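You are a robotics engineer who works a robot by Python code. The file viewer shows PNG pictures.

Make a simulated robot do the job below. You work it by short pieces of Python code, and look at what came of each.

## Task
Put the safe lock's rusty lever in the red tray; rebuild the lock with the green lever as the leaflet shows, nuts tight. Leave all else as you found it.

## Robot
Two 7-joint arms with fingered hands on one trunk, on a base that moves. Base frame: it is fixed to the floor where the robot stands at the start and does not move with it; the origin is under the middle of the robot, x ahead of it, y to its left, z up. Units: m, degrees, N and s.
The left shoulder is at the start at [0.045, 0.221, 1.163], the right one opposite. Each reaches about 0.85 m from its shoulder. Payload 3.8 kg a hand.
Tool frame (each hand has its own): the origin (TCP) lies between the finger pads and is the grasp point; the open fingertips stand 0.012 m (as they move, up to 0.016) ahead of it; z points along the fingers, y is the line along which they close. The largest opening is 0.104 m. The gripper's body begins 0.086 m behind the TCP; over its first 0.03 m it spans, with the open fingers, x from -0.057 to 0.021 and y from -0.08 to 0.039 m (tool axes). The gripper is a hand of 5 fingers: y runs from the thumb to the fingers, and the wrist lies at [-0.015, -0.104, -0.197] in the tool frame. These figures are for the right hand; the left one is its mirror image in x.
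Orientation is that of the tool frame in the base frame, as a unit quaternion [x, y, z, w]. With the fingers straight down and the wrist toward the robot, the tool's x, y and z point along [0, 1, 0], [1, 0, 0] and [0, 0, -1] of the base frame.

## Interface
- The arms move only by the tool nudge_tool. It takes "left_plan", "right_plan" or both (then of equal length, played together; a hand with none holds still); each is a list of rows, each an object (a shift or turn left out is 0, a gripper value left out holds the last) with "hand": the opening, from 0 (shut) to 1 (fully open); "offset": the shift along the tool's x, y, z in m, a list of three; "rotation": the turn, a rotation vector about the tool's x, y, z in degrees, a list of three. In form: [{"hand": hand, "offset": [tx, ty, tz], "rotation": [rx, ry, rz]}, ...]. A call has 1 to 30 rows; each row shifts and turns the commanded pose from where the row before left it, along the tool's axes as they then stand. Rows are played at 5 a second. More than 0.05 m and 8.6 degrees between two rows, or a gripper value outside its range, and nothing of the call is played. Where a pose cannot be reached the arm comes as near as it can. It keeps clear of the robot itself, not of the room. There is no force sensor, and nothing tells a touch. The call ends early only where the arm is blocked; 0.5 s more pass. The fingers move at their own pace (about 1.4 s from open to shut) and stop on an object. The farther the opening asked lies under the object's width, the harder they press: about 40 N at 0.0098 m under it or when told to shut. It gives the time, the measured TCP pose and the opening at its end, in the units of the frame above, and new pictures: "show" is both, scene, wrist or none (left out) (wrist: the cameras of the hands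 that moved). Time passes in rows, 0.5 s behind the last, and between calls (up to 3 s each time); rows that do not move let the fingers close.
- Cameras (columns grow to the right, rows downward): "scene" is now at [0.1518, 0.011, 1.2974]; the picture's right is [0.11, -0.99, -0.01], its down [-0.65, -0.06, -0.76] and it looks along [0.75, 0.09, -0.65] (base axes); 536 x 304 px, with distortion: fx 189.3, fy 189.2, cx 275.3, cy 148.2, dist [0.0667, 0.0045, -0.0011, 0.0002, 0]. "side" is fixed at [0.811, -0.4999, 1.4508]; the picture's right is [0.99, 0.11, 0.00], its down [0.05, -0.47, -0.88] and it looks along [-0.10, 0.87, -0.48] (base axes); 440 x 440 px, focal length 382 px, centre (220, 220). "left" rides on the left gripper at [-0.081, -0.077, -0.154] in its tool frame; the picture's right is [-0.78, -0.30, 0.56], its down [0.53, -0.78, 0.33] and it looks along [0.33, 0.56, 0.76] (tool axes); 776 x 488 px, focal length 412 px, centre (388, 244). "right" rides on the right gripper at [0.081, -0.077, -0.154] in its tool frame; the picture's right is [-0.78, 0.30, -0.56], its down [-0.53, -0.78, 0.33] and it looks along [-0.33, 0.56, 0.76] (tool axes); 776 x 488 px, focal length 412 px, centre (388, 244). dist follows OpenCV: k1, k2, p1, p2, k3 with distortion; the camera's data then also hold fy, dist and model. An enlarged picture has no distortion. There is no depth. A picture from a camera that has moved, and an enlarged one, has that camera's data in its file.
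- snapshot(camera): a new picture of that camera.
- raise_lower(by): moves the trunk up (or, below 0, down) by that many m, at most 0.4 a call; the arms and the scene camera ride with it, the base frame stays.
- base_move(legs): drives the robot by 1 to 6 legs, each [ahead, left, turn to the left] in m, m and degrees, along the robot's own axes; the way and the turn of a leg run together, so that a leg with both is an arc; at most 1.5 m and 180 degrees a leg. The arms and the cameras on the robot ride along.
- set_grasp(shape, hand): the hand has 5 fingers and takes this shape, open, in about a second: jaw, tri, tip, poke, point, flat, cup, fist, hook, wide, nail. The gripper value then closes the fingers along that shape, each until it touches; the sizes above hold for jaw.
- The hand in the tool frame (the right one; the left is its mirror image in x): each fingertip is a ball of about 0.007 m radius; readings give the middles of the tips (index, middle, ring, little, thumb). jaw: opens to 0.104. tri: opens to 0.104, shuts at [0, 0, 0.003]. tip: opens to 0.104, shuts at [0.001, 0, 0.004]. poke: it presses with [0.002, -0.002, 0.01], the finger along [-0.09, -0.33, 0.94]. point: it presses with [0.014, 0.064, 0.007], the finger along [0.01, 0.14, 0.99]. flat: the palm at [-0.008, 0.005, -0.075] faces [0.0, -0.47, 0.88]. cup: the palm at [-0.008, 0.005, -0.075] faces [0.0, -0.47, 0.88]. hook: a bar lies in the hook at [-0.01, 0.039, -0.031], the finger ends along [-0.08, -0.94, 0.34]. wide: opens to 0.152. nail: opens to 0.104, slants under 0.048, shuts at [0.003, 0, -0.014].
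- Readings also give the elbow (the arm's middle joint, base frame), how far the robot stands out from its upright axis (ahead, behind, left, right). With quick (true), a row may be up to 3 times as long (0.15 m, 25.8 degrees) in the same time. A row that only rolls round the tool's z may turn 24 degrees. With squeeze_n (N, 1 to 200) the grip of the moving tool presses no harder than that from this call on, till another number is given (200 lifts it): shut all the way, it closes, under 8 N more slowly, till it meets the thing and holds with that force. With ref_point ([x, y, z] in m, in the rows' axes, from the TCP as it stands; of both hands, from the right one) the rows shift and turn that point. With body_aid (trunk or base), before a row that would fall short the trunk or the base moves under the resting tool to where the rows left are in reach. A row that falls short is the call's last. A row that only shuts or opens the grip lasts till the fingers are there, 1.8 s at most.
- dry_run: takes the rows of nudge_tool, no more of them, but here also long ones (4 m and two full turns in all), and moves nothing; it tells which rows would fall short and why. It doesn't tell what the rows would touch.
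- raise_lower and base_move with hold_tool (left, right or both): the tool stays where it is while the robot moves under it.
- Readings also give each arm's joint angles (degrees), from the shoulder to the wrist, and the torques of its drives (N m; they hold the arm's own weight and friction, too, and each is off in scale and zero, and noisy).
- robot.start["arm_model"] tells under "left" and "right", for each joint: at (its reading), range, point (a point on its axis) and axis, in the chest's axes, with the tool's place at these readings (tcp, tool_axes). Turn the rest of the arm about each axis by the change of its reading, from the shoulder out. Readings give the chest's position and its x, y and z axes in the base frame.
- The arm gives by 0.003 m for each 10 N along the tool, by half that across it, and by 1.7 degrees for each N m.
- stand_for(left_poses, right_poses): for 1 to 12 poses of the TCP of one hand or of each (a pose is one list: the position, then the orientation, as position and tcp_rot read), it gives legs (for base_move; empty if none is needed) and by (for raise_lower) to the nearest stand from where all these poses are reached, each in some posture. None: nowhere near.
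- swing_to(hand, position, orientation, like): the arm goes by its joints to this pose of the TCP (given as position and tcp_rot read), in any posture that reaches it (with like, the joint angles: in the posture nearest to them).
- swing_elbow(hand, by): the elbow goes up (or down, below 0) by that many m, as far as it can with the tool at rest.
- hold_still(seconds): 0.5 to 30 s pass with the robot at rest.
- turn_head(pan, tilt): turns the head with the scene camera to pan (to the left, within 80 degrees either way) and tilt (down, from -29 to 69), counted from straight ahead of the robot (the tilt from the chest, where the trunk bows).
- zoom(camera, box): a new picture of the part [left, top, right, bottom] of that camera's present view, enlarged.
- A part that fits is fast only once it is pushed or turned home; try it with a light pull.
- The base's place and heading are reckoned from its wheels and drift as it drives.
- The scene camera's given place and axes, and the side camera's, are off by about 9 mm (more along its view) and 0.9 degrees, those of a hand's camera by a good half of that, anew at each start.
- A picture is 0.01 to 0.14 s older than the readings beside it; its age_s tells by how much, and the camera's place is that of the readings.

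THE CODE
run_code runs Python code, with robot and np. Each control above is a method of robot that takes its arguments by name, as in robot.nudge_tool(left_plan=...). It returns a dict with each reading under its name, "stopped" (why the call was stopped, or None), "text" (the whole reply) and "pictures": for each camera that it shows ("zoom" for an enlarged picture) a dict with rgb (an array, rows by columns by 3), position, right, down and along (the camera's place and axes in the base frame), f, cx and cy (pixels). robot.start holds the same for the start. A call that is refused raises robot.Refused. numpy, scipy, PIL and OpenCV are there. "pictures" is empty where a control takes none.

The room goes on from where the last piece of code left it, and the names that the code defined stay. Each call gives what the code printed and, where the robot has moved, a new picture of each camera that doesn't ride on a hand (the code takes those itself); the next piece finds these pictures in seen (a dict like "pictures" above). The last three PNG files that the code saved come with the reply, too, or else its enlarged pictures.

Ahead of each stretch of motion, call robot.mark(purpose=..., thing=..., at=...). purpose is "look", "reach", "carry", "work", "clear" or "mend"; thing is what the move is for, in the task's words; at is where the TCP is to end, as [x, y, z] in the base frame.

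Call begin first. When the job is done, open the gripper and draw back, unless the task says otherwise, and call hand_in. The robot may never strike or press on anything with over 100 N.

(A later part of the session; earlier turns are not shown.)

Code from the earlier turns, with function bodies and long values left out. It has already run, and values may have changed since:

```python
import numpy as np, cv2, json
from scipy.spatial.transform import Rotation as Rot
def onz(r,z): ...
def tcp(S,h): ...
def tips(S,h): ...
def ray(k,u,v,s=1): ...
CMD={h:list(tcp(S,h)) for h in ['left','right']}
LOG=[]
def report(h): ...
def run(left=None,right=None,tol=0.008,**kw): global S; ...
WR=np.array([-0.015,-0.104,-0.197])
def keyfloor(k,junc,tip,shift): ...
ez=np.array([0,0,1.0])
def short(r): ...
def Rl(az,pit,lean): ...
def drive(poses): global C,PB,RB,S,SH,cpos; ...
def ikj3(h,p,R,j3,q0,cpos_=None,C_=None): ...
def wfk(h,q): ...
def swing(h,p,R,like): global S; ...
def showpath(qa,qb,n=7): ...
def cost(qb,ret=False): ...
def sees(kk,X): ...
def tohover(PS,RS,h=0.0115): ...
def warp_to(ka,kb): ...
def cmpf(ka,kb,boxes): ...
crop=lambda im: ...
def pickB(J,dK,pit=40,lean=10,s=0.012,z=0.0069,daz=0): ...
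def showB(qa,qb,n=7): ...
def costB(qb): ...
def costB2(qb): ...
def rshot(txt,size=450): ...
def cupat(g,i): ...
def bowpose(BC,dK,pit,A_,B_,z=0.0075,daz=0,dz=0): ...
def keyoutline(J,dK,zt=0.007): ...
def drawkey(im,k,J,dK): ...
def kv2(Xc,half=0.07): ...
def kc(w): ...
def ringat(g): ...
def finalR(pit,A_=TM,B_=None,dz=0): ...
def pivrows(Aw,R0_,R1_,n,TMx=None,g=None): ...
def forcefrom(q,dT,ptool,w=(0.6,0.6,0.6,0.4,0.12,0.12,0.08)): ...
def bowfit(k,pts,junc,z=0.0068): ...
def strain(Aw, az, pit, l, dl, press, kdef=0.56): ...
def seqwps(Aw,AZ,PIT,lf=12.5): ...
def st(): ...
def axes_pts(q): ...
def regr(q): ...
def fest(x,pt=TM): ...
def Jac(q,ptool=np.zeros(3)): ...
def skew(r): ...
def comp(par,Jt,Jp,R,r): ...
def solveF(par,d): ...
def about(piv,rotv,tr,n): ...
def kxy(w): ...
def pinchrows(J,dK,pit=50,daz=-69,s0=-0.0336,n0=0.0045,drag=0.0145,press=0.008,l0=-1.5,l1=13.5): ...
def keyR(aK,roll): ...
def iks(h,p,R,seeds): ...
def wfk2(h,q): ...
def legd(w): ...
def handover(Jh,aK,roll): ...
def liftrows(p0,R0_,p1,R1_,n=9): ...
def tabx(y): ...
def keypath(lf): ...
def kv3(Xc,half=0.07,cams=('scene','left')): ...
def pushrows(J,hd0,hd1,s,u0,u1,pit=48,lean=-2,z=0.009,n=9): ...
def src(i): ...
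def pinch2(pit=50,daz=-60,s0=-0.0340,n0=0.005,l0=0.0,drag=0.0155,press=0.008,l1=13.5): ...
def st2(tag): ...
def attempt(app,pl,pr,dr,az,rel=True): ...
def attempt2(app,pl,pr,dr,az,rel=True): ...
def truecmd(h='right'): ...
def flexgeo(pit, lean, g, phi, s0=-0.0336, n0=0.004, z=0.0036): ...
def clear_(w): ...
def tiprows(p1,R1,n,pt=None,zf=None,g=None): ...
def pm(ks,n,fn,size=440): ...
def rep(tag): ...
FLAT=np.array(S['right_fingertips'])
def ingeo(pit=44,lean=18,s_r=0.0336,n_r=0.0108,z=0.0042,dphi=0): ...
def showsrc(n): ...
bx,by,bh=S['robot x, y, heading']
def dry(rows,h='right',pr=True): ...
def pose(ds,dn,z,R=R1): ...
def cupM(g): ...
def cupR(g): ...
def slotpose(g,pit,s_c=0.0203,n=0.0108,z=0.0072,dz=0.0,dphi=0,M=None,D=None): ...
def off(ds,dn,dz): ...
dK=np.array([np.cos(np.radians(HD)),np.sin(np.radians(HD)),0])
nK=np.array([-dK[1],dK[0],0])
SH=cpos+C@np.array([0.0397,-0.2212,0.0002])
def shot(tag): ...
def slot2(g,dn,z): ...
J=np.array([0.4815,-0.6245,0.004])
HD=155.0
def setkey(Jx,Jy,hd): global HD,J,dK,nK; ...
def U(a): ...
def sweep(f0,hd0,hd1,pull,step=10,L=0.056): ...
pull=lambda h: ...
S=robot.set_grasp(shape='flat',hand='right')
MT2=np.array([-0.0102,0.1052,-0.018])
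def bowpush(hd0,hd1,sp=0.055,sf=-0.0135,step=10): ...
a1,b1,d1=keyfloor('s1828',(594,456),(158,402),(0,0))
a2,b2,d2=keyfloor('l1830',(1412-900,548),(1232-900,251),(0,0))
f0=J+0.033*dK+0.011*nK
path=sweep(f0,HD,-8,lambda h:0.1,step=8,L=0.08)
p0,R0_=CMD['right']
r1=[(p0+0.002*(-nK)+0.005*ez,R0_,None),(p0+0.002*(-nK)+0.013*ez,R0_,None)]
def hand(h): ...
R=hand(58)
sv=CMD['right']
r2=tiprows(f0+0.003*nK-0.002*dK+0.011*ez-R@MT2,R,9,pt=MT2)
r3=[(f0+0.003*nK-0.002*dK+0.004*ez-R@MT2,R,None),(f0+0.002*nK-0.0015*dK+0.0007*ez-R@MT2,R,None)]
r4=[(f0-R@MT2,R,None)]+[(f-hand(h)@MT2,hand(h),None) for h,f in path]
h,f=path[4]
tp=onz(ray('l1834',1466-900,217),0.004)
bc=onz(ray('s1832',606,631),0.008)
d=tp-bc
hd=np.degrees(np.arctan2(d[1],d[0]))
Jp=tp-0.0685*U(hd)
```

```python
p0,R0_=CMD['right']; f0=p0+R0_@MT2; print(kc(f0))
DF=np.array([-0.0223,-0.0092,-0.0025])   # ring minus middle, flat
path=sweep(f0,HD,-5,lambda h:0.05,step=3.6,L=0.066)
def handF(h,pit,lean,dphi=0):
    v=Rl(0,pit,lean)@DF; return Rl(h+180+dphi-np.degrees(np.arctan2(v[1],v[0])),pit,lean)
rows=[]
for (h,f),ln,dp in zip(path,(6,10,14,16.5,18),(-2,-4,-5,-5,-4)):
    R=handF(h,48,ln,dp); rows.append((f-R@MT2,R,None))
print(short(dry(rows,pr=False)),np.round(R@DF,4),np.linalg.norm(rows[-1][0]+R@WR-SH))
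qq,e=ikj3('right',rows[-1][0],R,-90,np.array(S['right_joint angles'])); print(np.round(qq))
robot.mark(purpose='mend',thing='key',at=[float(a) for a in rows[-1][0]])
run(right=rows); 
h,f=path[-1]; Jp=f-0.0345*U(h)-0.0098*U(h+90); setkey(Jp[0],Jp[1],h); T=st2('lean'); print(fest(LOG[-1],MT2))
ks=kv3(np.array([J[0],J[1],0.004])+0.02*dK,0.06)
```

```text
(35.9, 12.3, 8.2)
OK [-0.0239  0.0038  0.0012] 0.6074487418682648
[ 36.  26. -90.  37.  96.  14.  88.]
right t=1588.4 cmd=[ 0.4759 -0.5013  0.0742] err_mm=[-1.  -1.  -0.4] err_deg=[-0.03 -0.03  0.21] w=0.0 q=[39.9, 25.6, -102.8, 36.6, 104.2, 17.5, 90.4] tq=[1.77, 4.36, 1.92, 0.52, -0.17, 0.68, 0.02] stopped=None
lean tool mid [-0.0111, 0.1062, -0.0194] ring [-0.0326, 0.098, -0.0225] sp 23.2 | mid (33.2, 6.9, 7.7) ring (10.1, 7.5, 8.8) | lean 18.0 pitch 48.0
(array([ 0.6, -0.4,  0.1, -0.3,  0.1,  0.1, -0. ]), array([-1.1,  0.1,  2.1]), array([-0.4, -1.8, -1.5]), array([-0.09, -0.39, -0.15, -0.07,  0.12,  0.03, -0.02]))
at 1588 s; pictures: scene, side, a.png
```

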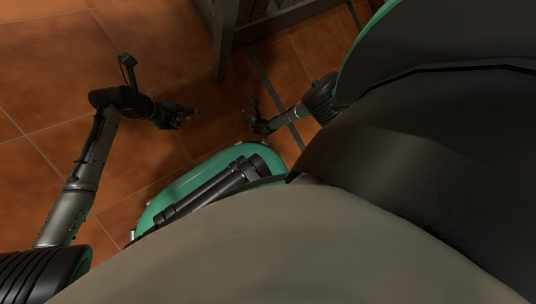

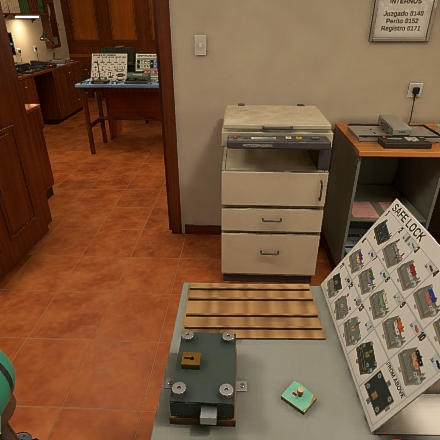

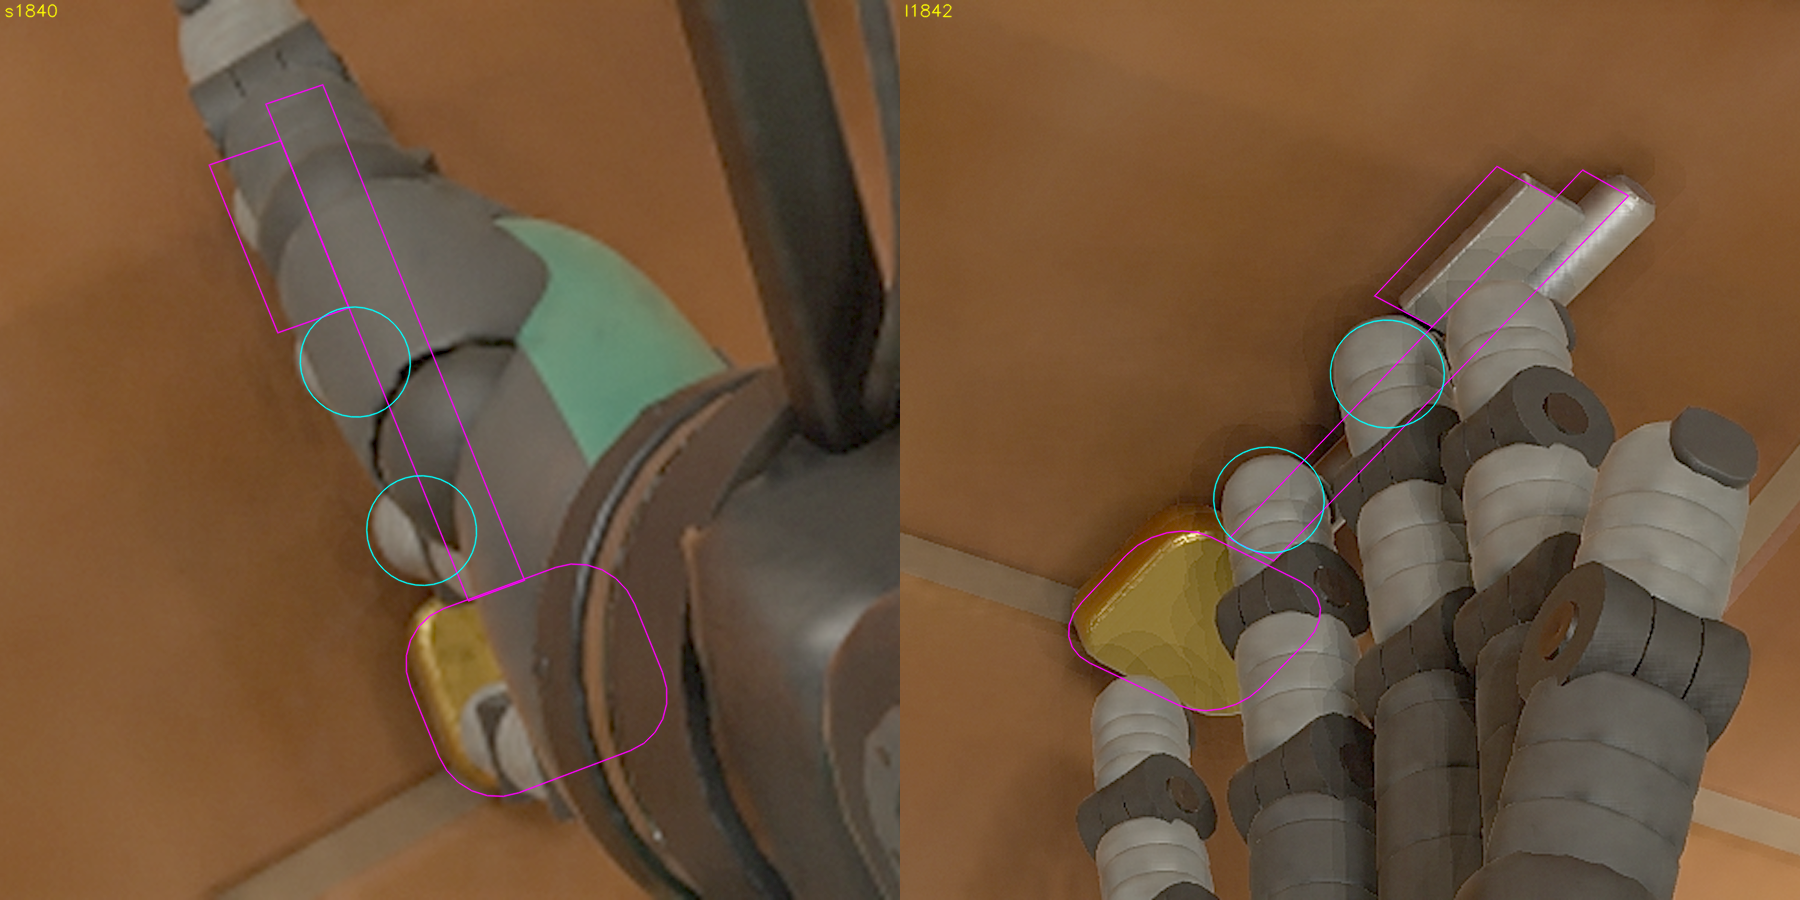

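```python
setkey(*(J+0.001*dK-0.002*nK)[:2],-6.3)
p0,R0_=CMD['right']; piv=p0+R0_@MT2; u=U(np.degrees(np.arctan2(-R0_[0,0],R0_[1,0]))+180)
azh=np.degrees(np.arctan2(R0_[1,0],R0_[0,0]))+90; u=U(azh); print(azh)
rows=about(piv,u*np.radians(1.4),-0.0013*ez-0.0005*nK,2)
print([round(np.degrees(np.arcsin(r[1][2,0])),1) for r in rows])
run(right=rows); T=st2('low'); print(fest(LOG[-1],MT2))
ks=kv3(np.array([J[0],J[1],0.004])+0.02*dK,0.06)
```

```text
91.22087441721663
[np.float64(17.3), np.float64(16.6)]
right t=1589.3 cmd=[ 0.4774 -0.5017  0.0732] err_mm=[-1.5 -4.  -3.3] err_deg=[-1.97  0.26 -0.2 ] w=0.0 q=[39.7, 24.8, -101.4, 35.2, 108.8, 14.6, 85.1] tq=[2.74, 7.47, 1.57, -4.72, -0.55, -0.87, 0.72] stopped=None
low tool mid [-0.0085, 0.1011, -0.015] ring [-0.0332, 0.0968, -0.0219] sp 26.0 | mid (32.5, 10.8, 7.8) ring (7.1, 5.3, 8.4) | lean 16.3 pitch 46.0
(array([ 1.5,  2.8, -0.3, -5.5, -0.3, -1.3,  0.7]), array([-11.3,   6.5,  54.2]), array([  4.3, -44.4, -33.4]), array([-0.18,  1.07, -0.82, -0.55, -0.88, -0.01,  0.32]))
at 1590 s; pictures: scene, side, a.png
```

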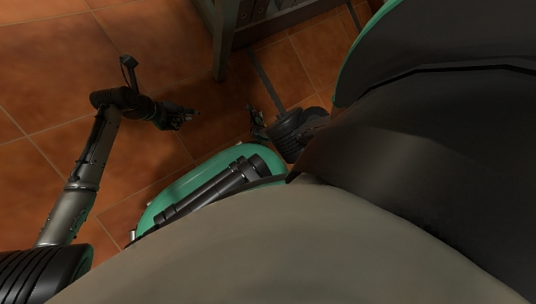

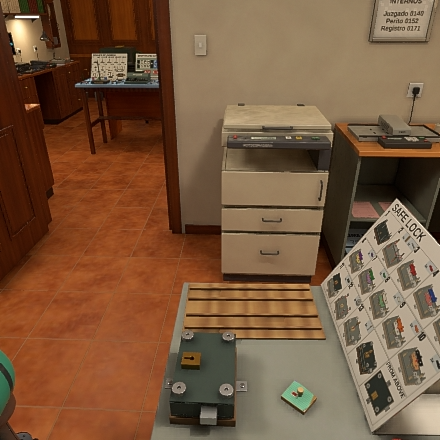

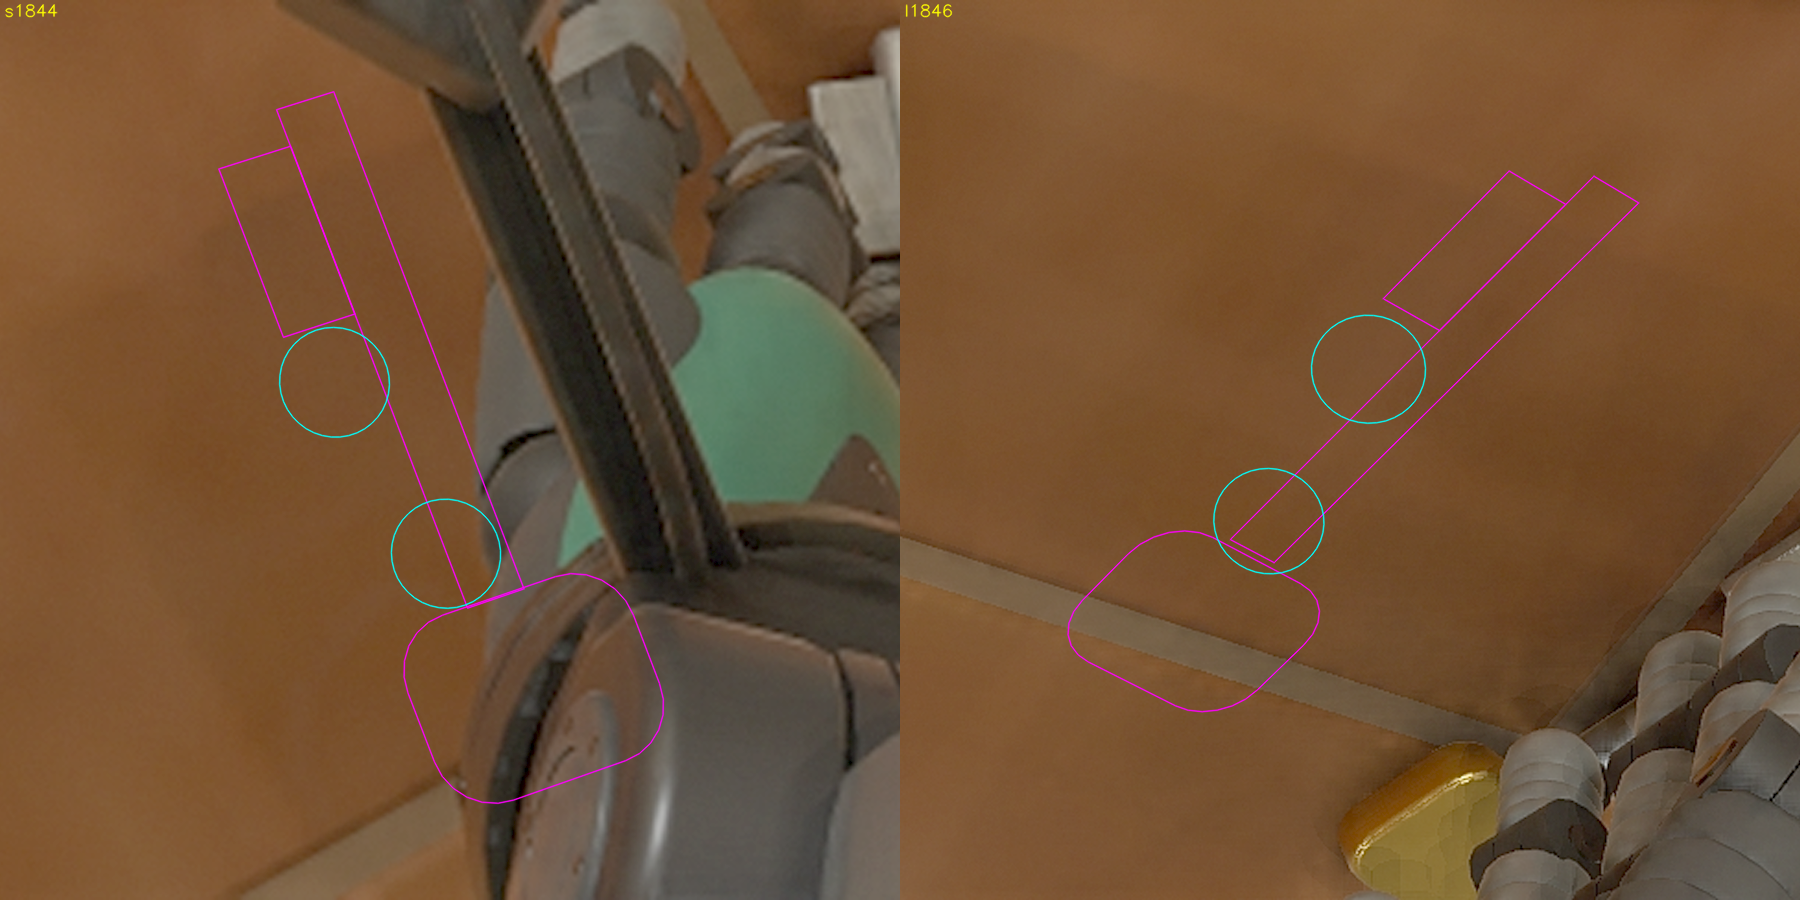

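```python
S=robot.hold_still(seconds=0.5); report('right'); T=st2('now'); print(fest(LOG[-1],MT2)); print(S['right_elbow'],S['trunk travel left (down, up)'],S['chest position'],S['robot x, y, heading'])
pc,Rc=truecmd('right'); print(pc,np.degrees(Rot.from_matrix(Rc@CMD['right'][1].T).as_rotvec()))
ks=kv3(np.array([0.48,-0.63,0.004]),0.12)
```

```text
right t=1590.6 cmd=[ 0.4774 -0.5017  0.0732] err_mm=[-10.1 -42.5 -30.3] err_deg=[-19.11   0.55  -5.68] w=0.0 q=[35.3, 5.8, -93.9, 4.9, 138.3, 13.8, 53.0] tq=[-0.4, 1.42, 0.71, -0.8, -0.44, 0.76, 0.1] stopped=None
now tool mid [-0.0114, 0.1062, -0.0202] ring [-0.0321, 0.0981, -0.0241] sp 22.6 | mid (18.8, -52.0, 8.8) ring (-3.6, -49.6, 10.2) | lean 15.7 pitch 28.1
(array([-1.2, -0.6, -0.7,  0.2, -0.2,  0.2,  0. ]), array([ 1.8, -1.9, -6.8]), array([-0.1,  5. ,  5.3]), array([-0.64,  0.26, -0.71, -0.04, -0.25,  0.01,  0.04]))
[0.3591, -0.5155, 0.5821] [-0.003, 0.453] [0.2744, -0.3019, 0.8939] [0.1561, -0.3176, 7.3]
[ 0.4659 -0.5429  0.0434] [-19.1317   0.6057  -5.7004]
at 1591 s; pictures: scene, side, a.png
```

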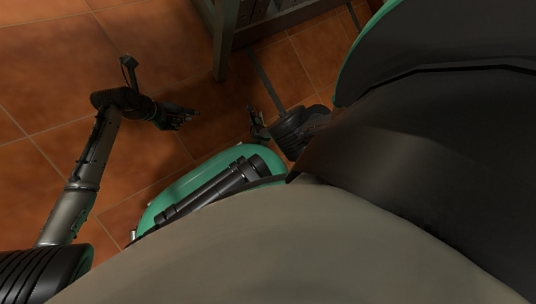

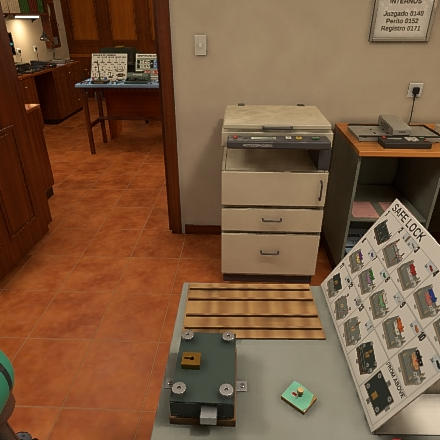

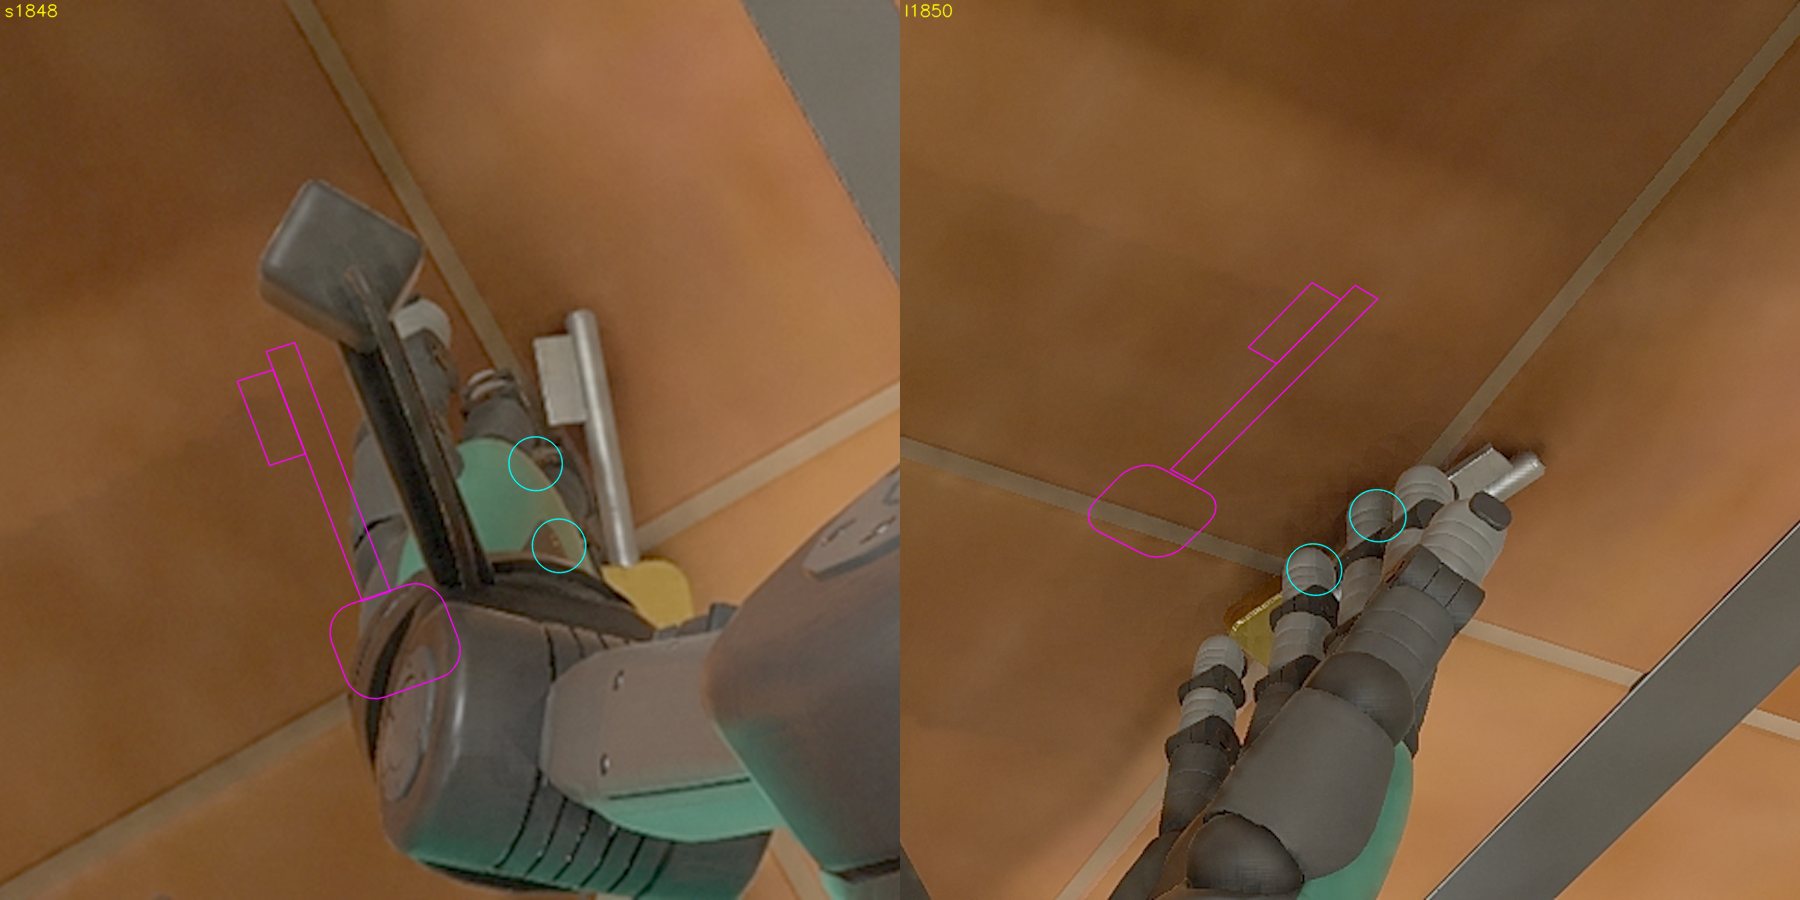

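```python
a1,b1,d1=keyfloor('s1848',(625,562),(581,312),(0,0))
b2=onz(ray('l1850',1535-900,461),0.004); print(b2)
setkey(a1[0],a1[1],np.degrees(np.arctan2(d1[1],d1[0]))); st()
CMD['right']=[pc,Rc]
Rh=handF(HD,49,18.5,-2); fh=J+0.0325*dK+0.016*nK; fh[2]=0.024; ph=fh-Rh@MT2
q0=np.array(S['right_joint angles'])
C=np.array(S['chest axes']).T; cpos=np.array(S['chest position']); SH=cpos+C@np.array([0.0397,-0.2212,0.0002])
ql,e=ikj3('right',pc+0.016*ez,Rc,-90,q0+np.array([0,5,0,30,0,0,0])); print(np.round(ql),e)
for j3 in (-20,0,15):
    qa,e=ikj3('right',ph,Rh,j3,np.array([15,8,j3,45,55,-15,40.])); pts=[]
    for t in np.linspace(0,1,11):
        pw,Rw,_=wfk('right',ql+(qa-ql)*t); pts.append(pw+Rw@MT2)
    pts=np.array(pts); dev=np.linalg.norm(pts-np.linspace(pts[0],pts[-1],11),axis=1)
    fl=fh.copy(); fl[2]=0.007; qb,_=ikj3('right',fl-Rh@MT2,Rh,j3,qa)
    print(j3,np.round(qa),round(e,3),'dev',np.round(dev.max(),3),'mid',np.round(pts[5],3),'zmin',np.round(pts[:,2].min(),3),'low',np.round(qb),np.linalg.norm(fl-Rh@MT2+Rh@WR-SH))
```

```text
junction [ 0.4338 -0.6591  0.004 ] tip [ 0.4982 -0.6796  0.004 ] len 0.0676 az -17.7
[ 0.4973 -0.679   0.004 ]
tool mid [-0.0114, 0.1062, -0.0202] ring [-0.0321, 0.0981, -0.0241] sp 22.6 | mid (28.1, 21.2, 8.8) ring (5.6, 19.2, 10.2) | lean 15.7 pitch 28.1
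[ 35.  23. -90.  37. 158.  27.  28.] 1.0694773675019833e-12
-20 [ 13.  20. -20.  40. 128. -10.   6.] 0.0 dev 0.054 mid [ 0.466 -0.597  0.009] zmin 0.009 low [ 22.  16. -20.  22. 148. -16. -17.] 0.6203688696633874
0 [ 12.  13.   0.  40.  97. -16.  18.] 0.0 dev 0.094 mid [ 0.505 -0.563  0.015] zmin 0.013 low [ 21.  12.   0.  22. 120. -19.  -9.] 0.6203688696633874
15 [ 12.   7.  15.  40.  82. -21.  18.] 0.0 dev 0.131 mid [ 0.541 -0.54   0.022] zmin 0.016 low [ 22.   9.  15.  22. 102. -21.  -6.] 0.6203688696633874
at 1591 s; pictures: none, as the robot has not moved
```

```python
fa=pc+Rc@MT2; fb=fh+0.03*ez+np.array([0.008,0.04,0]); rv_=Rot.from_matrix(Rh@Rc.T).as_rotvec()
rows=[]
for t,tz in ((0,0.08),(0.1,0.3),(0.35,0.6),(0.6,0.85),(0.85,0.97),(1,1)):
    R=Rot.from_rotvec(rv_*t).as_matrix()@Rc; f=fa+(fb-fa)*np.array([t,t,tz]); rows.append((f-R@MT2,R,None))
print(short(dry(rows,pr=False)))
robot.mark(purpose='mend',thing='key',at=[float(a) for a in ph])
run(right=rows); st2('up')
S=robot.raise_lower(by=-0.005); print(S['stopped'],S['trunk travel left (down, up)'],S['chest position'])
bx,by,bh=S['robot x, y, heading']
drive([[bx-0.008,by-0.04,bh]]); st2('drv'); print(SH,S['right_joint angles'])
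ks=kv3(np.array([J[0],J[1],0.004])+0.02*dK,0.07)
```

```text
other/post short by 0.003 m a
right t=1591.1 cmd=[ 0.4801 -0.5303  0.1213] err_mm=[-13.2 -13.8 -78.4] err_deg=[-19.52   4.35   4.55] w=0.0 q=[35.3, 5.9, -94.0, 5.1, 138.2, 13.8, 53.1] tq=[-0.41, 1.7, 1.09, -0.68, -0.28, 0.77, 0.03] stopped=None
time: 1591.1
left_position: [0.5509, -0.3603, 0.2542]
left_tcp_rot: [0.183, 0.824, -0.523, -0.119]
left_gripper_width: 0.047
left_shape: tri
left_fingertips: [[-0.0089, 0.0306, 0.004], [0.0086, 0.0301, 0.0041], [0.0253, -0.007, -0.055], [0.0359, -0.0076, -0.0616], [0.0007, -0.0302, 0.0029]]
left_joint angles: [39.2, 1.8, -43.1, 61.9, 38.2, -67.2, 84.9]
left_joint torques: [7.85, -3.28, 1.41, 5.98, 0.5, 0.05, 0.14]
left_elbow: [0.3456, -0.0814, 0.5879]
right_position: [0.4669, -0.5441, 0.0429]
right_tcp_rot: [0.96, 0.041, 0.13, -0.243]
right_gripper_width: 0.0
right_shape: flat
right_fingertips
Traceback (most recent call last):
  File "code576", line 7, in <module>
    run(right=rows); st2('up')
    ~~~^^^^^^^^^^^^
  File "code163", line 14, in run
    print(S['text'][:600]); raise RuntimeError('off the commanded pose')
                            ^^^^^^^^^^^^^^^^^^^^^^^^^^^^^^^^^^^^^^^^^^^^
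RuntimeError: off the commanded pose
at 1591 s; pictures: scene, side
```

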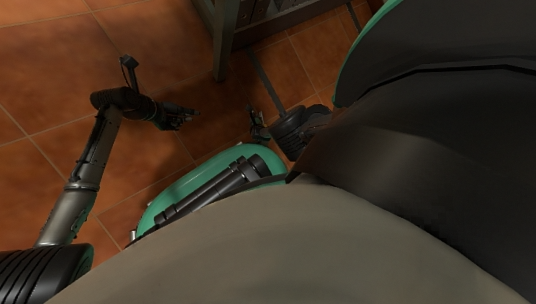

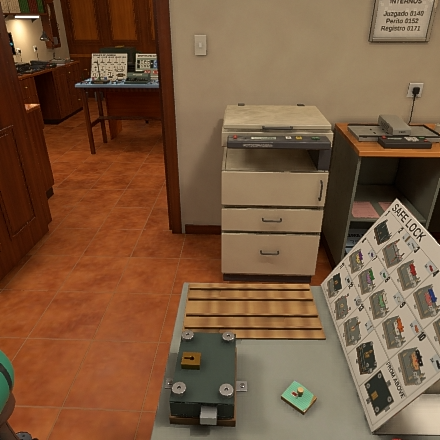

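```python
print(S['text'][-500:])
pc,Rc=truecmd('right'); pm_,Rm=tcp(S,'right'); print(pc,pm_); CMD['right']=[pc,Rc]
for o in ([0,0,0.01],[0,0,0.02],[0,0,0.035],[0,0,0.049],[0,-0.01,0.03],[0.01,-0.01,0.03]):
    r=dry([(pc+np.array(o),Rc,None)],pr=False); print(o,r['text'].split('\n')[0][:330])
```

```text
ght hand out of reach, approached as far as the arm can: row 2 (row 2: joint 4 at its end (1 is at the shoulder); short by 0.013 m and 2.0 degrees)
right joints allow a turn about the tool's z of: [0.0, 0.0]
trunk travel left (down, up): [-0.003, 0.453]
robot x, y, heading: [0.1561, -0.3176, 7.3]
stands out: [0.501, 0.384, 0.357, 0.374]
chest position: [0.2744, -0.3018, 0.8939]
chest axes: [[0.8547, 0.1121, -0.5069], [-0.13, 0.9915, 0.0001], [0.5026, 0.0658, 0.862]]
head pan, tilt: [-40.1, 61.9]
[ 0.4659 -0.5438  0.0446] [ 0.4669 -0.5441  0.0429]
[0, 0, 0.01] right hand would fall short: row 1 (row 1: joint 4 at its end (1 is at the shoulder); short by 0.01 m and 0.0 degrees; another posture of the arm reaches the last pose; with body_aid the robot looks for a place from which the rows are in reach)
[0, 0, 0.02] right hand would fall short: row 1 (row 1: joint 4 at its end (1 is at the shoulder); short by 0.021 m and 0.0 degrees; another posture of the arm reaches the last pose; with body_aid the robot looks for a place from which the rows are in reach)
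[0, 0, 0.035] right hand would fall short: row 1 (row 1: joint 4 at its end (1 is at the shoulder); short by 0.036 m and 0.0 degrees; another posture of the arm reaches the last pose; with body_aid the robot looks for a place from which the rows are in reach)
[0, 0, 0.049] right hand would fall short: row 1 (row 1: joint 4 at its end (1 is at the shoulder); short by 0.05 m and 0.0 degrees; another posture of the arm reaches the last pose; with body_aid the robot looks for a place from which the rows are in reach)
[0, -0.01, 0.03] right hand would fall short: row 1 (row 1: joint 4 at its end (1 is at the shoulder); short by 0.032 m and 0.0 degrees; another posture of the arm reaches the last pose; with body_aid the robot looks for a place from which the rows are in reach)
[0.01, -0.01, 0.03] right hand would fall short: row 1 (row 1: joint 4 at its end (1 is at the shoulder); short by 0.034 m and 0.0 degrees; another posture of the arm reaches the last pose; with body_aid the robot looks for a place from which the rows are in reach)
at 1591 s; pictures: scene, side
```

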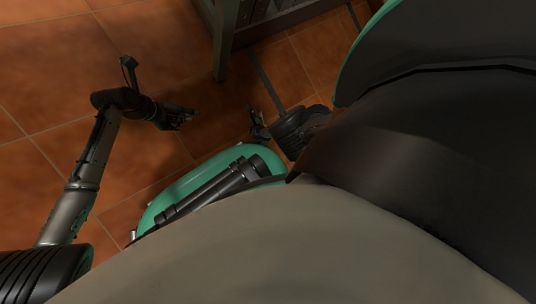

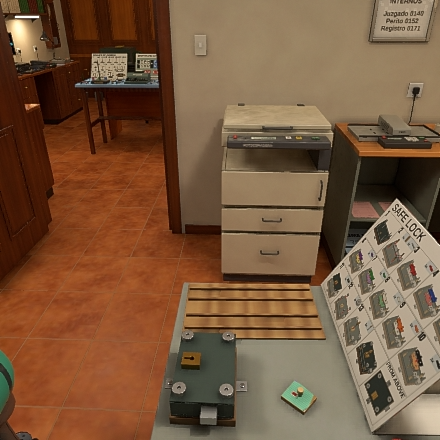

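```python
robot.mark(purpose='mend',thing='key',at=[float(a) for a in ph])
S=robot.raise_lower(by=0.045); print(S['stopped'],S['trunk travel left (down, up)'],S['chest position'],S['right_joint angles']); st2('raised')
T=tips(S,'right'); assert T[:,2].min()>0.03
bx,by,bh=S['robot x, y, heading']
drive([[bx-0.008,by-0.04,bh]]); st2('drv'); print(SH,S['right_joint angles'],S['left_position'])
ql=np.array(S['right_joint angles'])
for j3 in (-20,0,10):
    qa,e=ikj3('right',ph+0.05*ez,Rh,j3,np.array([15,8,j3,45,55,-15,40.])); pts=[]
    for t in np.linspace(0,1,11):
        pw,Rw,_=wfk('right',ql+(qa-ql)*t); pts.append(pw+Rw@MT2)
    pts=np.array(pts); dev=np.linalg.norm(pts-np.linspace(pts[0],pts[-1],11),axis=1)
    print(j3,np.round(qa),round(e,3),'dev',np.round(dev.max(),3),'mid',np.round(pts[5],3),'zmin',np.round(pts[:,2].min(),3))
```

```text
the arm was blocked (arm near the robot's body); the commanded pose is now the measured one [-0.003, 0.453] [0.2747, -0.3018, 0.8935] [35.2, 4.4, -96.0, 2.1, 135.9, 12.9, 57.6]
raised tool mid [-0.0114, 0.1062, -0.0202] ring [-0.0321, 0.0981, -0.0241] sp 22.6 | mid (26.5, 21.6, 10.1) ring (4.0, 19.7, 11.5) | lean 15.6 pitch 28.3
Traceback (most recent call last):
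  File "code578", line 3, in <module>
    T=tips(S,'right'); assert T[:,2].min()>0.03
                              ^^^^^^^^^^^^^^^^^
AssertionError
at 1592 s; pictures: scene, side
```

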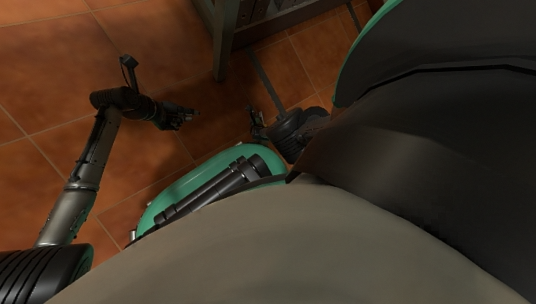

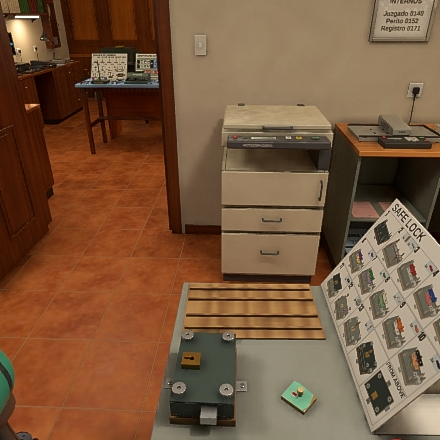

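```python
pc,Rc=truecmd('right'); CMD['right']=[pc,Rc]
C=np.array(S['chest axes']).T; cpos=np.array(S['chest position']); SH=cpos+C@np.array([0.0397,-0.2212,0.0002])
ql=np.array(S['right_joint angles']); pw,Rw,_=wfk('right',ql); f_now=tips(S,'right')[1]; offs=f_now-(pw+Rw@np.array(S['right_fingertips'][1])); print(offs)
def swingchk(p,R,j3,qi,pr=True):
    qa,e=ikj3('right',p,R,j3,np.array(qi,float)); pts=[]
    for t in (0,0.05,0.1,0.15,0.2,0.3,0.4,0.5,0.75,1):
        pw,Rw,_=wfk('right',ql+(qa-ql)*t); pts.append(pw+Rw@np.array(S['right_fingertips'][1])+offs)
    if pr: print(j3,np.round(qa),round(e,2),[tuple(int(round(a)) for a in kc(x)) for x in pts])
    return qa
for dz in (0.04,0.07):
  for pit in (28,20):
    R=Rl(np.degrees(np.arctan2(Rc[1,0],Rc[0,0]))+90,pit,16); f=f_now+dz*ez+0.0*nK
    print(dz,pit,end=' '); swingchk(f-R@MT2,R,-96,[38,28,-96,50,150,35,30])
```

```text
[ 0.0005 -0.0002 -0.0004]
0.04 28 -96 [ 38.  32. -96.  53. 163.  34.  28.] 0.0 [(26, 22, 10), (28, 23, 9), (30, 25, 9), (31, 26, 9), (32, 27, 9), (34, 28, 10), (35, 28, 13), (36, 28, 16), (34, 25, 30), (26, 19, 51)]
0.04 20 -96 [ 38.  24. -96.  44. 170.  41.  22.] 0.0 [(26, 22, 10), (29, 24, 10), (32, 26, 10), (34, 28, 11), (36, 30, 12), (38, 32, 14), (40, 33, 18), (41, 33, 22), (38, 28, 34), (26, 20, 51)]
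0.07 28 -96 [ 39.  39. -96.  67. 165.  40.  24.] 0.0 [(26, 22, 10), (29, 24, 9), (31, 26, 9), (33, 27, 9), (35, 28, 10), (37, 30, 12), (39, 30, 17), (40, 30, 24), (37, 26, 47), (26, 19, 81)]
0.07 20 -96 [ 39.  32. -96.  60. 171.  48.  20.] 0.0 [(26, 22, 10), (30, 25, 10), (33, 28, 10), (36, 31, 11), (38, 33, 13), (42, 35, 16), (45, 36, 22), (46, 36, 28), (41, 30, 51), (26, 20, 81)]
at 1592 s; pictures: scene, side
```

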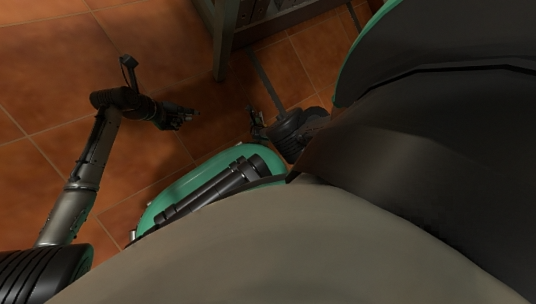

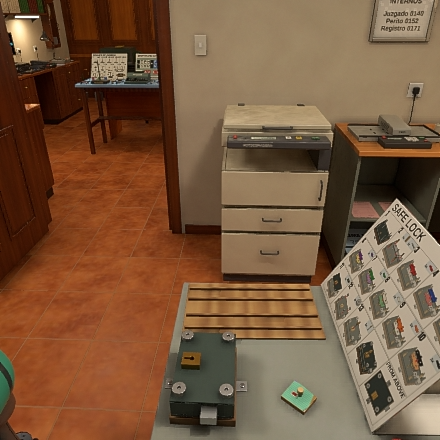

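```python
azc=np.degrees(np.arctan2(Rc[1,0],Rc[0,0]))+90; print(azc)
for j3 in (-96,-80,-65,-50,-20,5):
    R=Rl(azc,28,16); f=f_now+0.06*ez
    swingchk(f-R@MT2,R,j3,[30,28,j3,60,150,25,20])
```

```text
90.98591649836919
-96 [ 39.  37. -96.  62. 165.  38.  25.] 0.0 [(26, 22, 10), (29, 24, 9), (31, 25, 9), (32, 27, 9), (34, 28, 9), (36, 29, 12), (38, 30, 16), (38, 30, 21), (36, 26, 42), (26, 19, 71)]
-80 [ 30.  36. -80.  62. 162.  36.  15.] 0.0 [(26, 22, 10), (22, 21, 8), (19, 20, 7), (16, 19, 6), (13, 18, 6), (10, 17, 8), (8, 16, 11), (7, 16, 17), (13, 16, 38), (26, 19, 71)]
-65 [ 22.  34. -65.  62. 159.  34.   5.] 0.0 [(26, 22, 10), (16, 19, 7), (7, 18, 5), (-1, 16, 4), (-8, 15, 3), (-18, 13, 4), (-24, 13, 7), (-25, 13, 12), (-10, 15, 35), (26, 19, 71)]
-50 [ 15.  31. -50.  62. 156.  32.  -6.] 0.0 [(26, 22, 10), (10, 20, 6), (-5, 18, 3), (-18, 17, 1), (-30, 17, 0), (-47, 18, 0), (-56, 19, 2), (-58, 21, 7), (-34, 23, 30), (26, 19, 71)]
-20 [  4.  17. -20.  62. 155.  26. -34.] 0.0 [(26, 22, 10), (-2, 25, 4), (-28, 30, -2), (-51, 36, -5), (-70, 43, -7), (-99, 58, -8), (-114, 71, -6), (-115, 81, -1), (-69, 76, 22), (26, 19, 71)]
5 [  2.   1.   5.  62. 161.  20. -68.] 0.0 [(26, 22, 10), (-9, 35, 2), (-41, 50, -5), (-69, 67, -9), (-92, 85, -11), (-124, 120, -11), (-138, 150, -7), (-133, 170, -1), (-65, 153, 21), (26, 19, 71)]
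at 1592 s; pictures: none, as the robot has not moved
```

```python
R=Rl(95,29,13); f=f_now+0.06*ez
qa=swingchk(f-R@MT2,R,-96,[39,37,-96,62,160,35,25])
robot.mark(purpose='mend',thing='key',at=[float(a) for a in f-R@MT2])
swing('right',f-R@MT2,R,qa); st2('sw'); print(S['stopped'])
ks=kv3(np.array([J[0],J[1],0.004])+0.02*dK,0.07)
```

```text
-96 [ 39.  39. -96.  64. 168.  35.  18.] 0.0 [(26, 22, 10), (29, 23, 9), (31, 25, 8), (33, 26, 8), (34, 27, 9), (37, 28, 11), (39, 28, 15), (39, 28, 20), (36, 24, 41), (26, 19, 71)]
right t=1594.4 cmd=[ 0.4588 -0.546   0.1068] err_mm=[-40.4  10.2 -69.7] err_deg=[-7.47  6.8  46.32] w=0.0 q=[35.2, 4.1, -89.6, 0.0, 101.4, 5.8, 34.1] tq=[3.21, -3.16, 2.7, -2.25, 0.04, 0.47, 0.1] stopped=stopped (right hand): the arm was blocked (arm near the robot's body); the commanded pose is now the measured one
sw tool mid [-0.0126, 0.1051, -0.0186] ring [-0.0321, 0.0981, -0.0241] sp 21.4 | mid (40.5, 66.9, 7.5) ring (29.9, 49.6, 14.2) | lean 3.7 pitch 25.7
stopped (right hand): the arm was blocked (arm near the robot's body); the commanded pose is now the measured one
at 1594 s; pictures: scene, side, a.png
```

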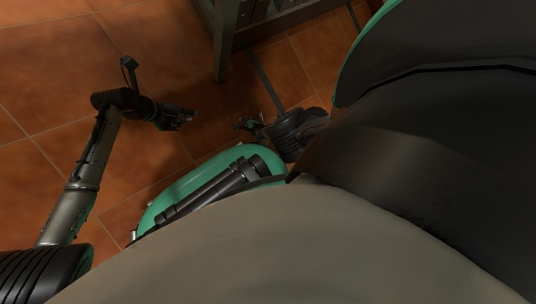

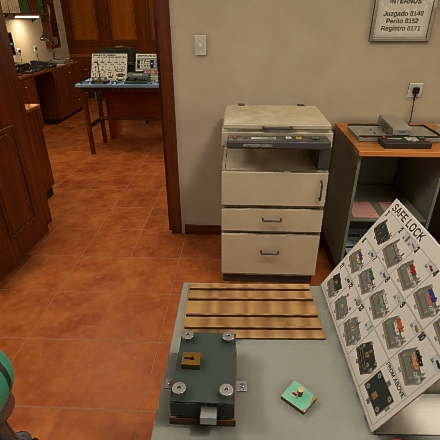

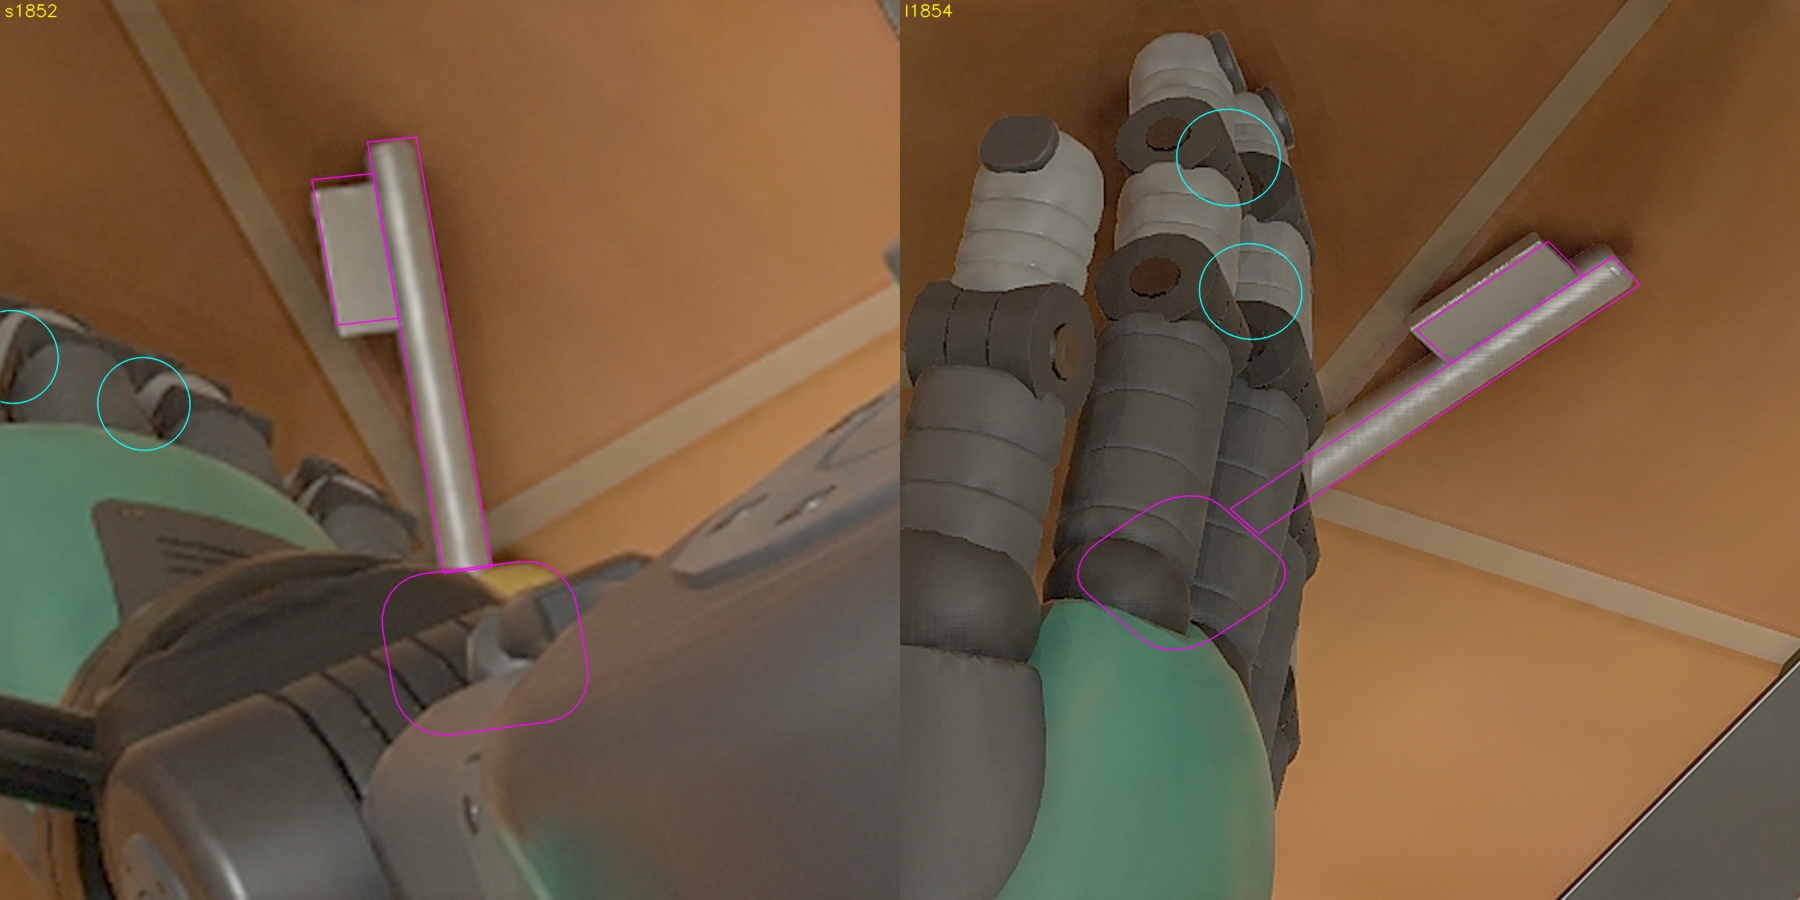

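```python
ql=np.array(S['right_joint angles']); C=np.array(S['chest axes']).T; cpos=np.array(S['chest position']); SH=cpos+C@np.array([0.0397,-0.2212,0.0002])
print(fest(LOG[-1],MT2),S['trunk travel left (down, up)'],S['right_elbow'])
FT=np.array(S['right_fingertips']); pw,Rw,pts=wfk('right',ql); offs=tips(S,'right')[1]-(pw+Rw@FT[1]); print('wrist',pw+Rw@WR,'offs',offs)
wn=U(-38)
def trace(qa,ts=(0,0.05,0.1,0.2,0.3,0.5,0.75,1)):
    out=[]
    for t in ts:
        pw,Rw,_=wfk('right',ql+(qa-ql)*t); w=pw+Rw@WR; T=pw+FT@Rw.T+offs
        out.append((t,tuple(int(round(a)) for a in kc(T[1])),round(T[:,2].min()*1000,1),int(round((w-np.array([0.36,-0.568,0]))@wn*1000))))
    return out
for d in ([5,25,0,40,0,25,0],[8,30,0,45,0,20,0],[10,28,0,45,0,30,0],[10,35,0,45,0,15,0],[15,30,0,45,0,20,0]):
    print(d,trace(ql+np.array(d)))
```

```text
(array([ 2.2, -5. ,  1.3, -1.1,  0.2,  0. ,  0. ]), array([-0.3, -1.8, -0.6]), array([-1.7,  1. ,  0.1]), array([ 1.67, -3.52,  1.47, -2.03,  0.37, -0.1 ,  0.12])) [-0.004, 0.452] [0.3607, -0.5042, 0.5838]
wrist [ 0.3948 -0.5537  0.259 ] offs [-0.0009 -0.0011 -0.0005]
[5, 25, 0, 40, 0, 25, 0] [(0, (40, 67, 8), np.float64(7.5), 19), (0.05, (49, 71, 9), np.float64(8.8), 22), (0.1, (57, 75, 11), np.float64(10.6), 26), (0.2, (74, 83, 15), np.float64(15.3), 33), (0.3, (90, 91, 22), np.float64(21.6), 39), (0.5, (122, 106, 39), np.float64(38.7), 53), (0.75, (158, 122, 68), np.float64(66.6), 68), (1, (191, 136, 106), np.float64(101.9), 82)]
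[8, 30, 0, 45, 0, 20, 0] [(0, (40, 67, 8), np.float64(7.5), 19), (0.05, (50, 71, 9), np.float64(8.8), 24), (0.1, (60, 74, 10), np.float64(10.5), 30), (0.2, (80, 82, 15), np.float64(15.4), 41), (0.3, (100, 89, 22), np.float64(22.1), 52), (0.5, (137, 102, 41), np.float64(40.9), 73), (0.75, (180, 118, 74), np.float64(72.5), 97), (1, (219, 131, 117), np.float64(112.7), 119)]
[10, 28, 0, 45, 0, 30, 0] [(0, (40, 67, 8), np.float64(7.5), 19), (0.05, (53, 73, 10), np.float64(9.8), 24), (0.1, (66, 80, 13), np.float64(12.8), 30), (0.2, (91, 92, 20), np.float64(20.5), 41), (0.3, (116, 103, 31), np.float64(30.7), 52), (0.5, (163, 125, 58), np.float64(57.5), 73), (0.75, (216, 149, 104), np.float64(100.1), 97), (1, (262, 167, 162), np.float64(151.5), 119)]
[10, 35, 0, 45, 0, 15, 0] [(0, (40, 67, 8), np.float64(7.5), 19), (0.05, (52, 68, 9), np.float64(9.0), 27), (0.1, (64, 68, 11), np.float64(11.1), 35), (0.2, (88, 69, 17), np.float64(16.6), 51), (0.3, (111, 70, 24), np.float64(24.1), 67), (0.5, (156, 72, 44), np.float64(44.4), 99), (0.75, (207, 74, 80), np.float64(79.6), 135), (1, (254, 75, 125), np.float64(122.8), 167)]
[15, 30, 0, 45, 0, 20, 0] [(0, (40, 67, 8), np.float64(7.5), 19), (0.05, (55, 73, 10), np.float64(9.7), 27), (0.1, (70, 79, 13), np.float64(12.6), 35), (0.2, (99, 90, 20), np.float64(20.2), 51), (0.3, (128, 102, 30), np.float64(30.3), 67), (0.5, (183, 124, 58), np.float64(57.5), 99), (0.75, (246, 148, 104), np.float64(101.0), 135), (1, (301, 169, 163), np.float64(156.4), 167)]
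at 1594 s; pictures: none, as the robot has not moved
```

```python
import itertools
best=[]
for d1,d2,d4,d5,d6 in itertools.product((0,3,6),(28,32,36,40),(50,56,62),(0,20,40),(5,12,20,28)):
    d=np.array([d1,d2,0,d4,d5,d6,-d5]); tr=trace(ql+d,ts=(0.04,0.1,0.18,0.3,0.6,1))
    if min(x[2] for x in tr)<7.6 or tr[-1][2]<55 or tr[0][3]<20 or min(x[3] for x in tr)<20: continue
    best.append((np.hypot(tr[-1][1][0]-40,tr[-1][1][1]-50),d.tolist(),tr))
best.sort(key=lambda x:x[0])
for b in best[:5]: print(round(b[0]),b[1],[(x[1],x[3]) for x in b[2]])
```

```text
93 [0, 40, 0, 62, 40, 28, -40] [((45, 68, 8), 21), ((53, 69, 9), 25), ((62, 70, 12), 29), ((76, 68, 20), 36), ((106, 52, 51), 50), ((126, 14, 111), 62)]
95 [0, 36, 0, 50, 0, 20, 0] [((45, 66, 8), 22), ((51, 66, 9), 26), ((60, 64, 11), 32), ((72, 62, 16), 41), ((102, 58, 40), 62), ((135, 52, 94), 84)]
96 [0, 36, 0, 56, 40, 28, -40] [((45, 68, 8), 21), ((53, 69, 9), 24), ((62, 70, 13), 28), ((76, 68, 20), 34), ((106, 52, 48), 47), ((128, 12, 100), 59)]
98 [0, 32, 0, 50, 40, 28, -40] [((45, 68, 8), 20), ((53, 69, 10), 23), ((62, 70, 13), 27), ((76, 68, 20), 32), ((106, 52, 45), 44), ((129, 10, 90), 56)]
99 [3, 36, 0, 56, 40, 20, -40] [((46, 69, 8), 22), ((53, 71, 9), 26), ((64, 72, 11), 32), ((78, 74, 17), 41), ((111, 68, 42), 60), ((139, 48, 90), 80)]
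at 1594 s; pictures: none, as the robot has not moved
```

```python
qa=ql+np.array([0,36,0,50,0,20,0]); pw,Rw,_=wfk('right',qa); print(qa,pw,pw+Rw@np.array([0.081,-0.077,-0.154]))
robot.mark(purpose='mend',thing='key',at=[float(a) for a in pw])
swing('right',pw,Rw,qa); st2('sw'); print(S['stopped'],S['trunk travel left (down, up)'],fest(LOG[-1],MT2)[0])
ks=kv3(np.array([J[0],J[1],0.004])+0.02*dK,0.07)
```

```text
[ 35.2  40.1 -89.6  50.  101.4  25.8  34.1] [ 0.4969 -0.5831  0.1137] [ 0.4783 -0.5672  0.3024]
right t=1596.3 cmd=[ 0.4969 -0.5831  0.1137] err_mm=[-0.8 -0.4  0.3] err_deg=[0.24 0.2  0.17] w=0.0 q=[32.9, 40.4, -84.4, 50.7, 98.6, 23.9, 33.0] tq=[1.75, 8.63, 1.96, 0.85, -0.47, 0.99, 0.11] stopped=None
sw tool mid [-0.0109, 0.106, -0.0188] ring [-0.0321, 0.0981, -0.0241] sp 23.2 | mid (136.4, 54.3, 94.7) ring (123.8, 34.8, 92.6) | lean 24.9 pitch 18.7
None [-0.004, 0.452] [ 0.6  0.6 -0.6 -0.1 -0.1  0.1  0.1]
at 1596 s; pictures: scene, side, a.png
```

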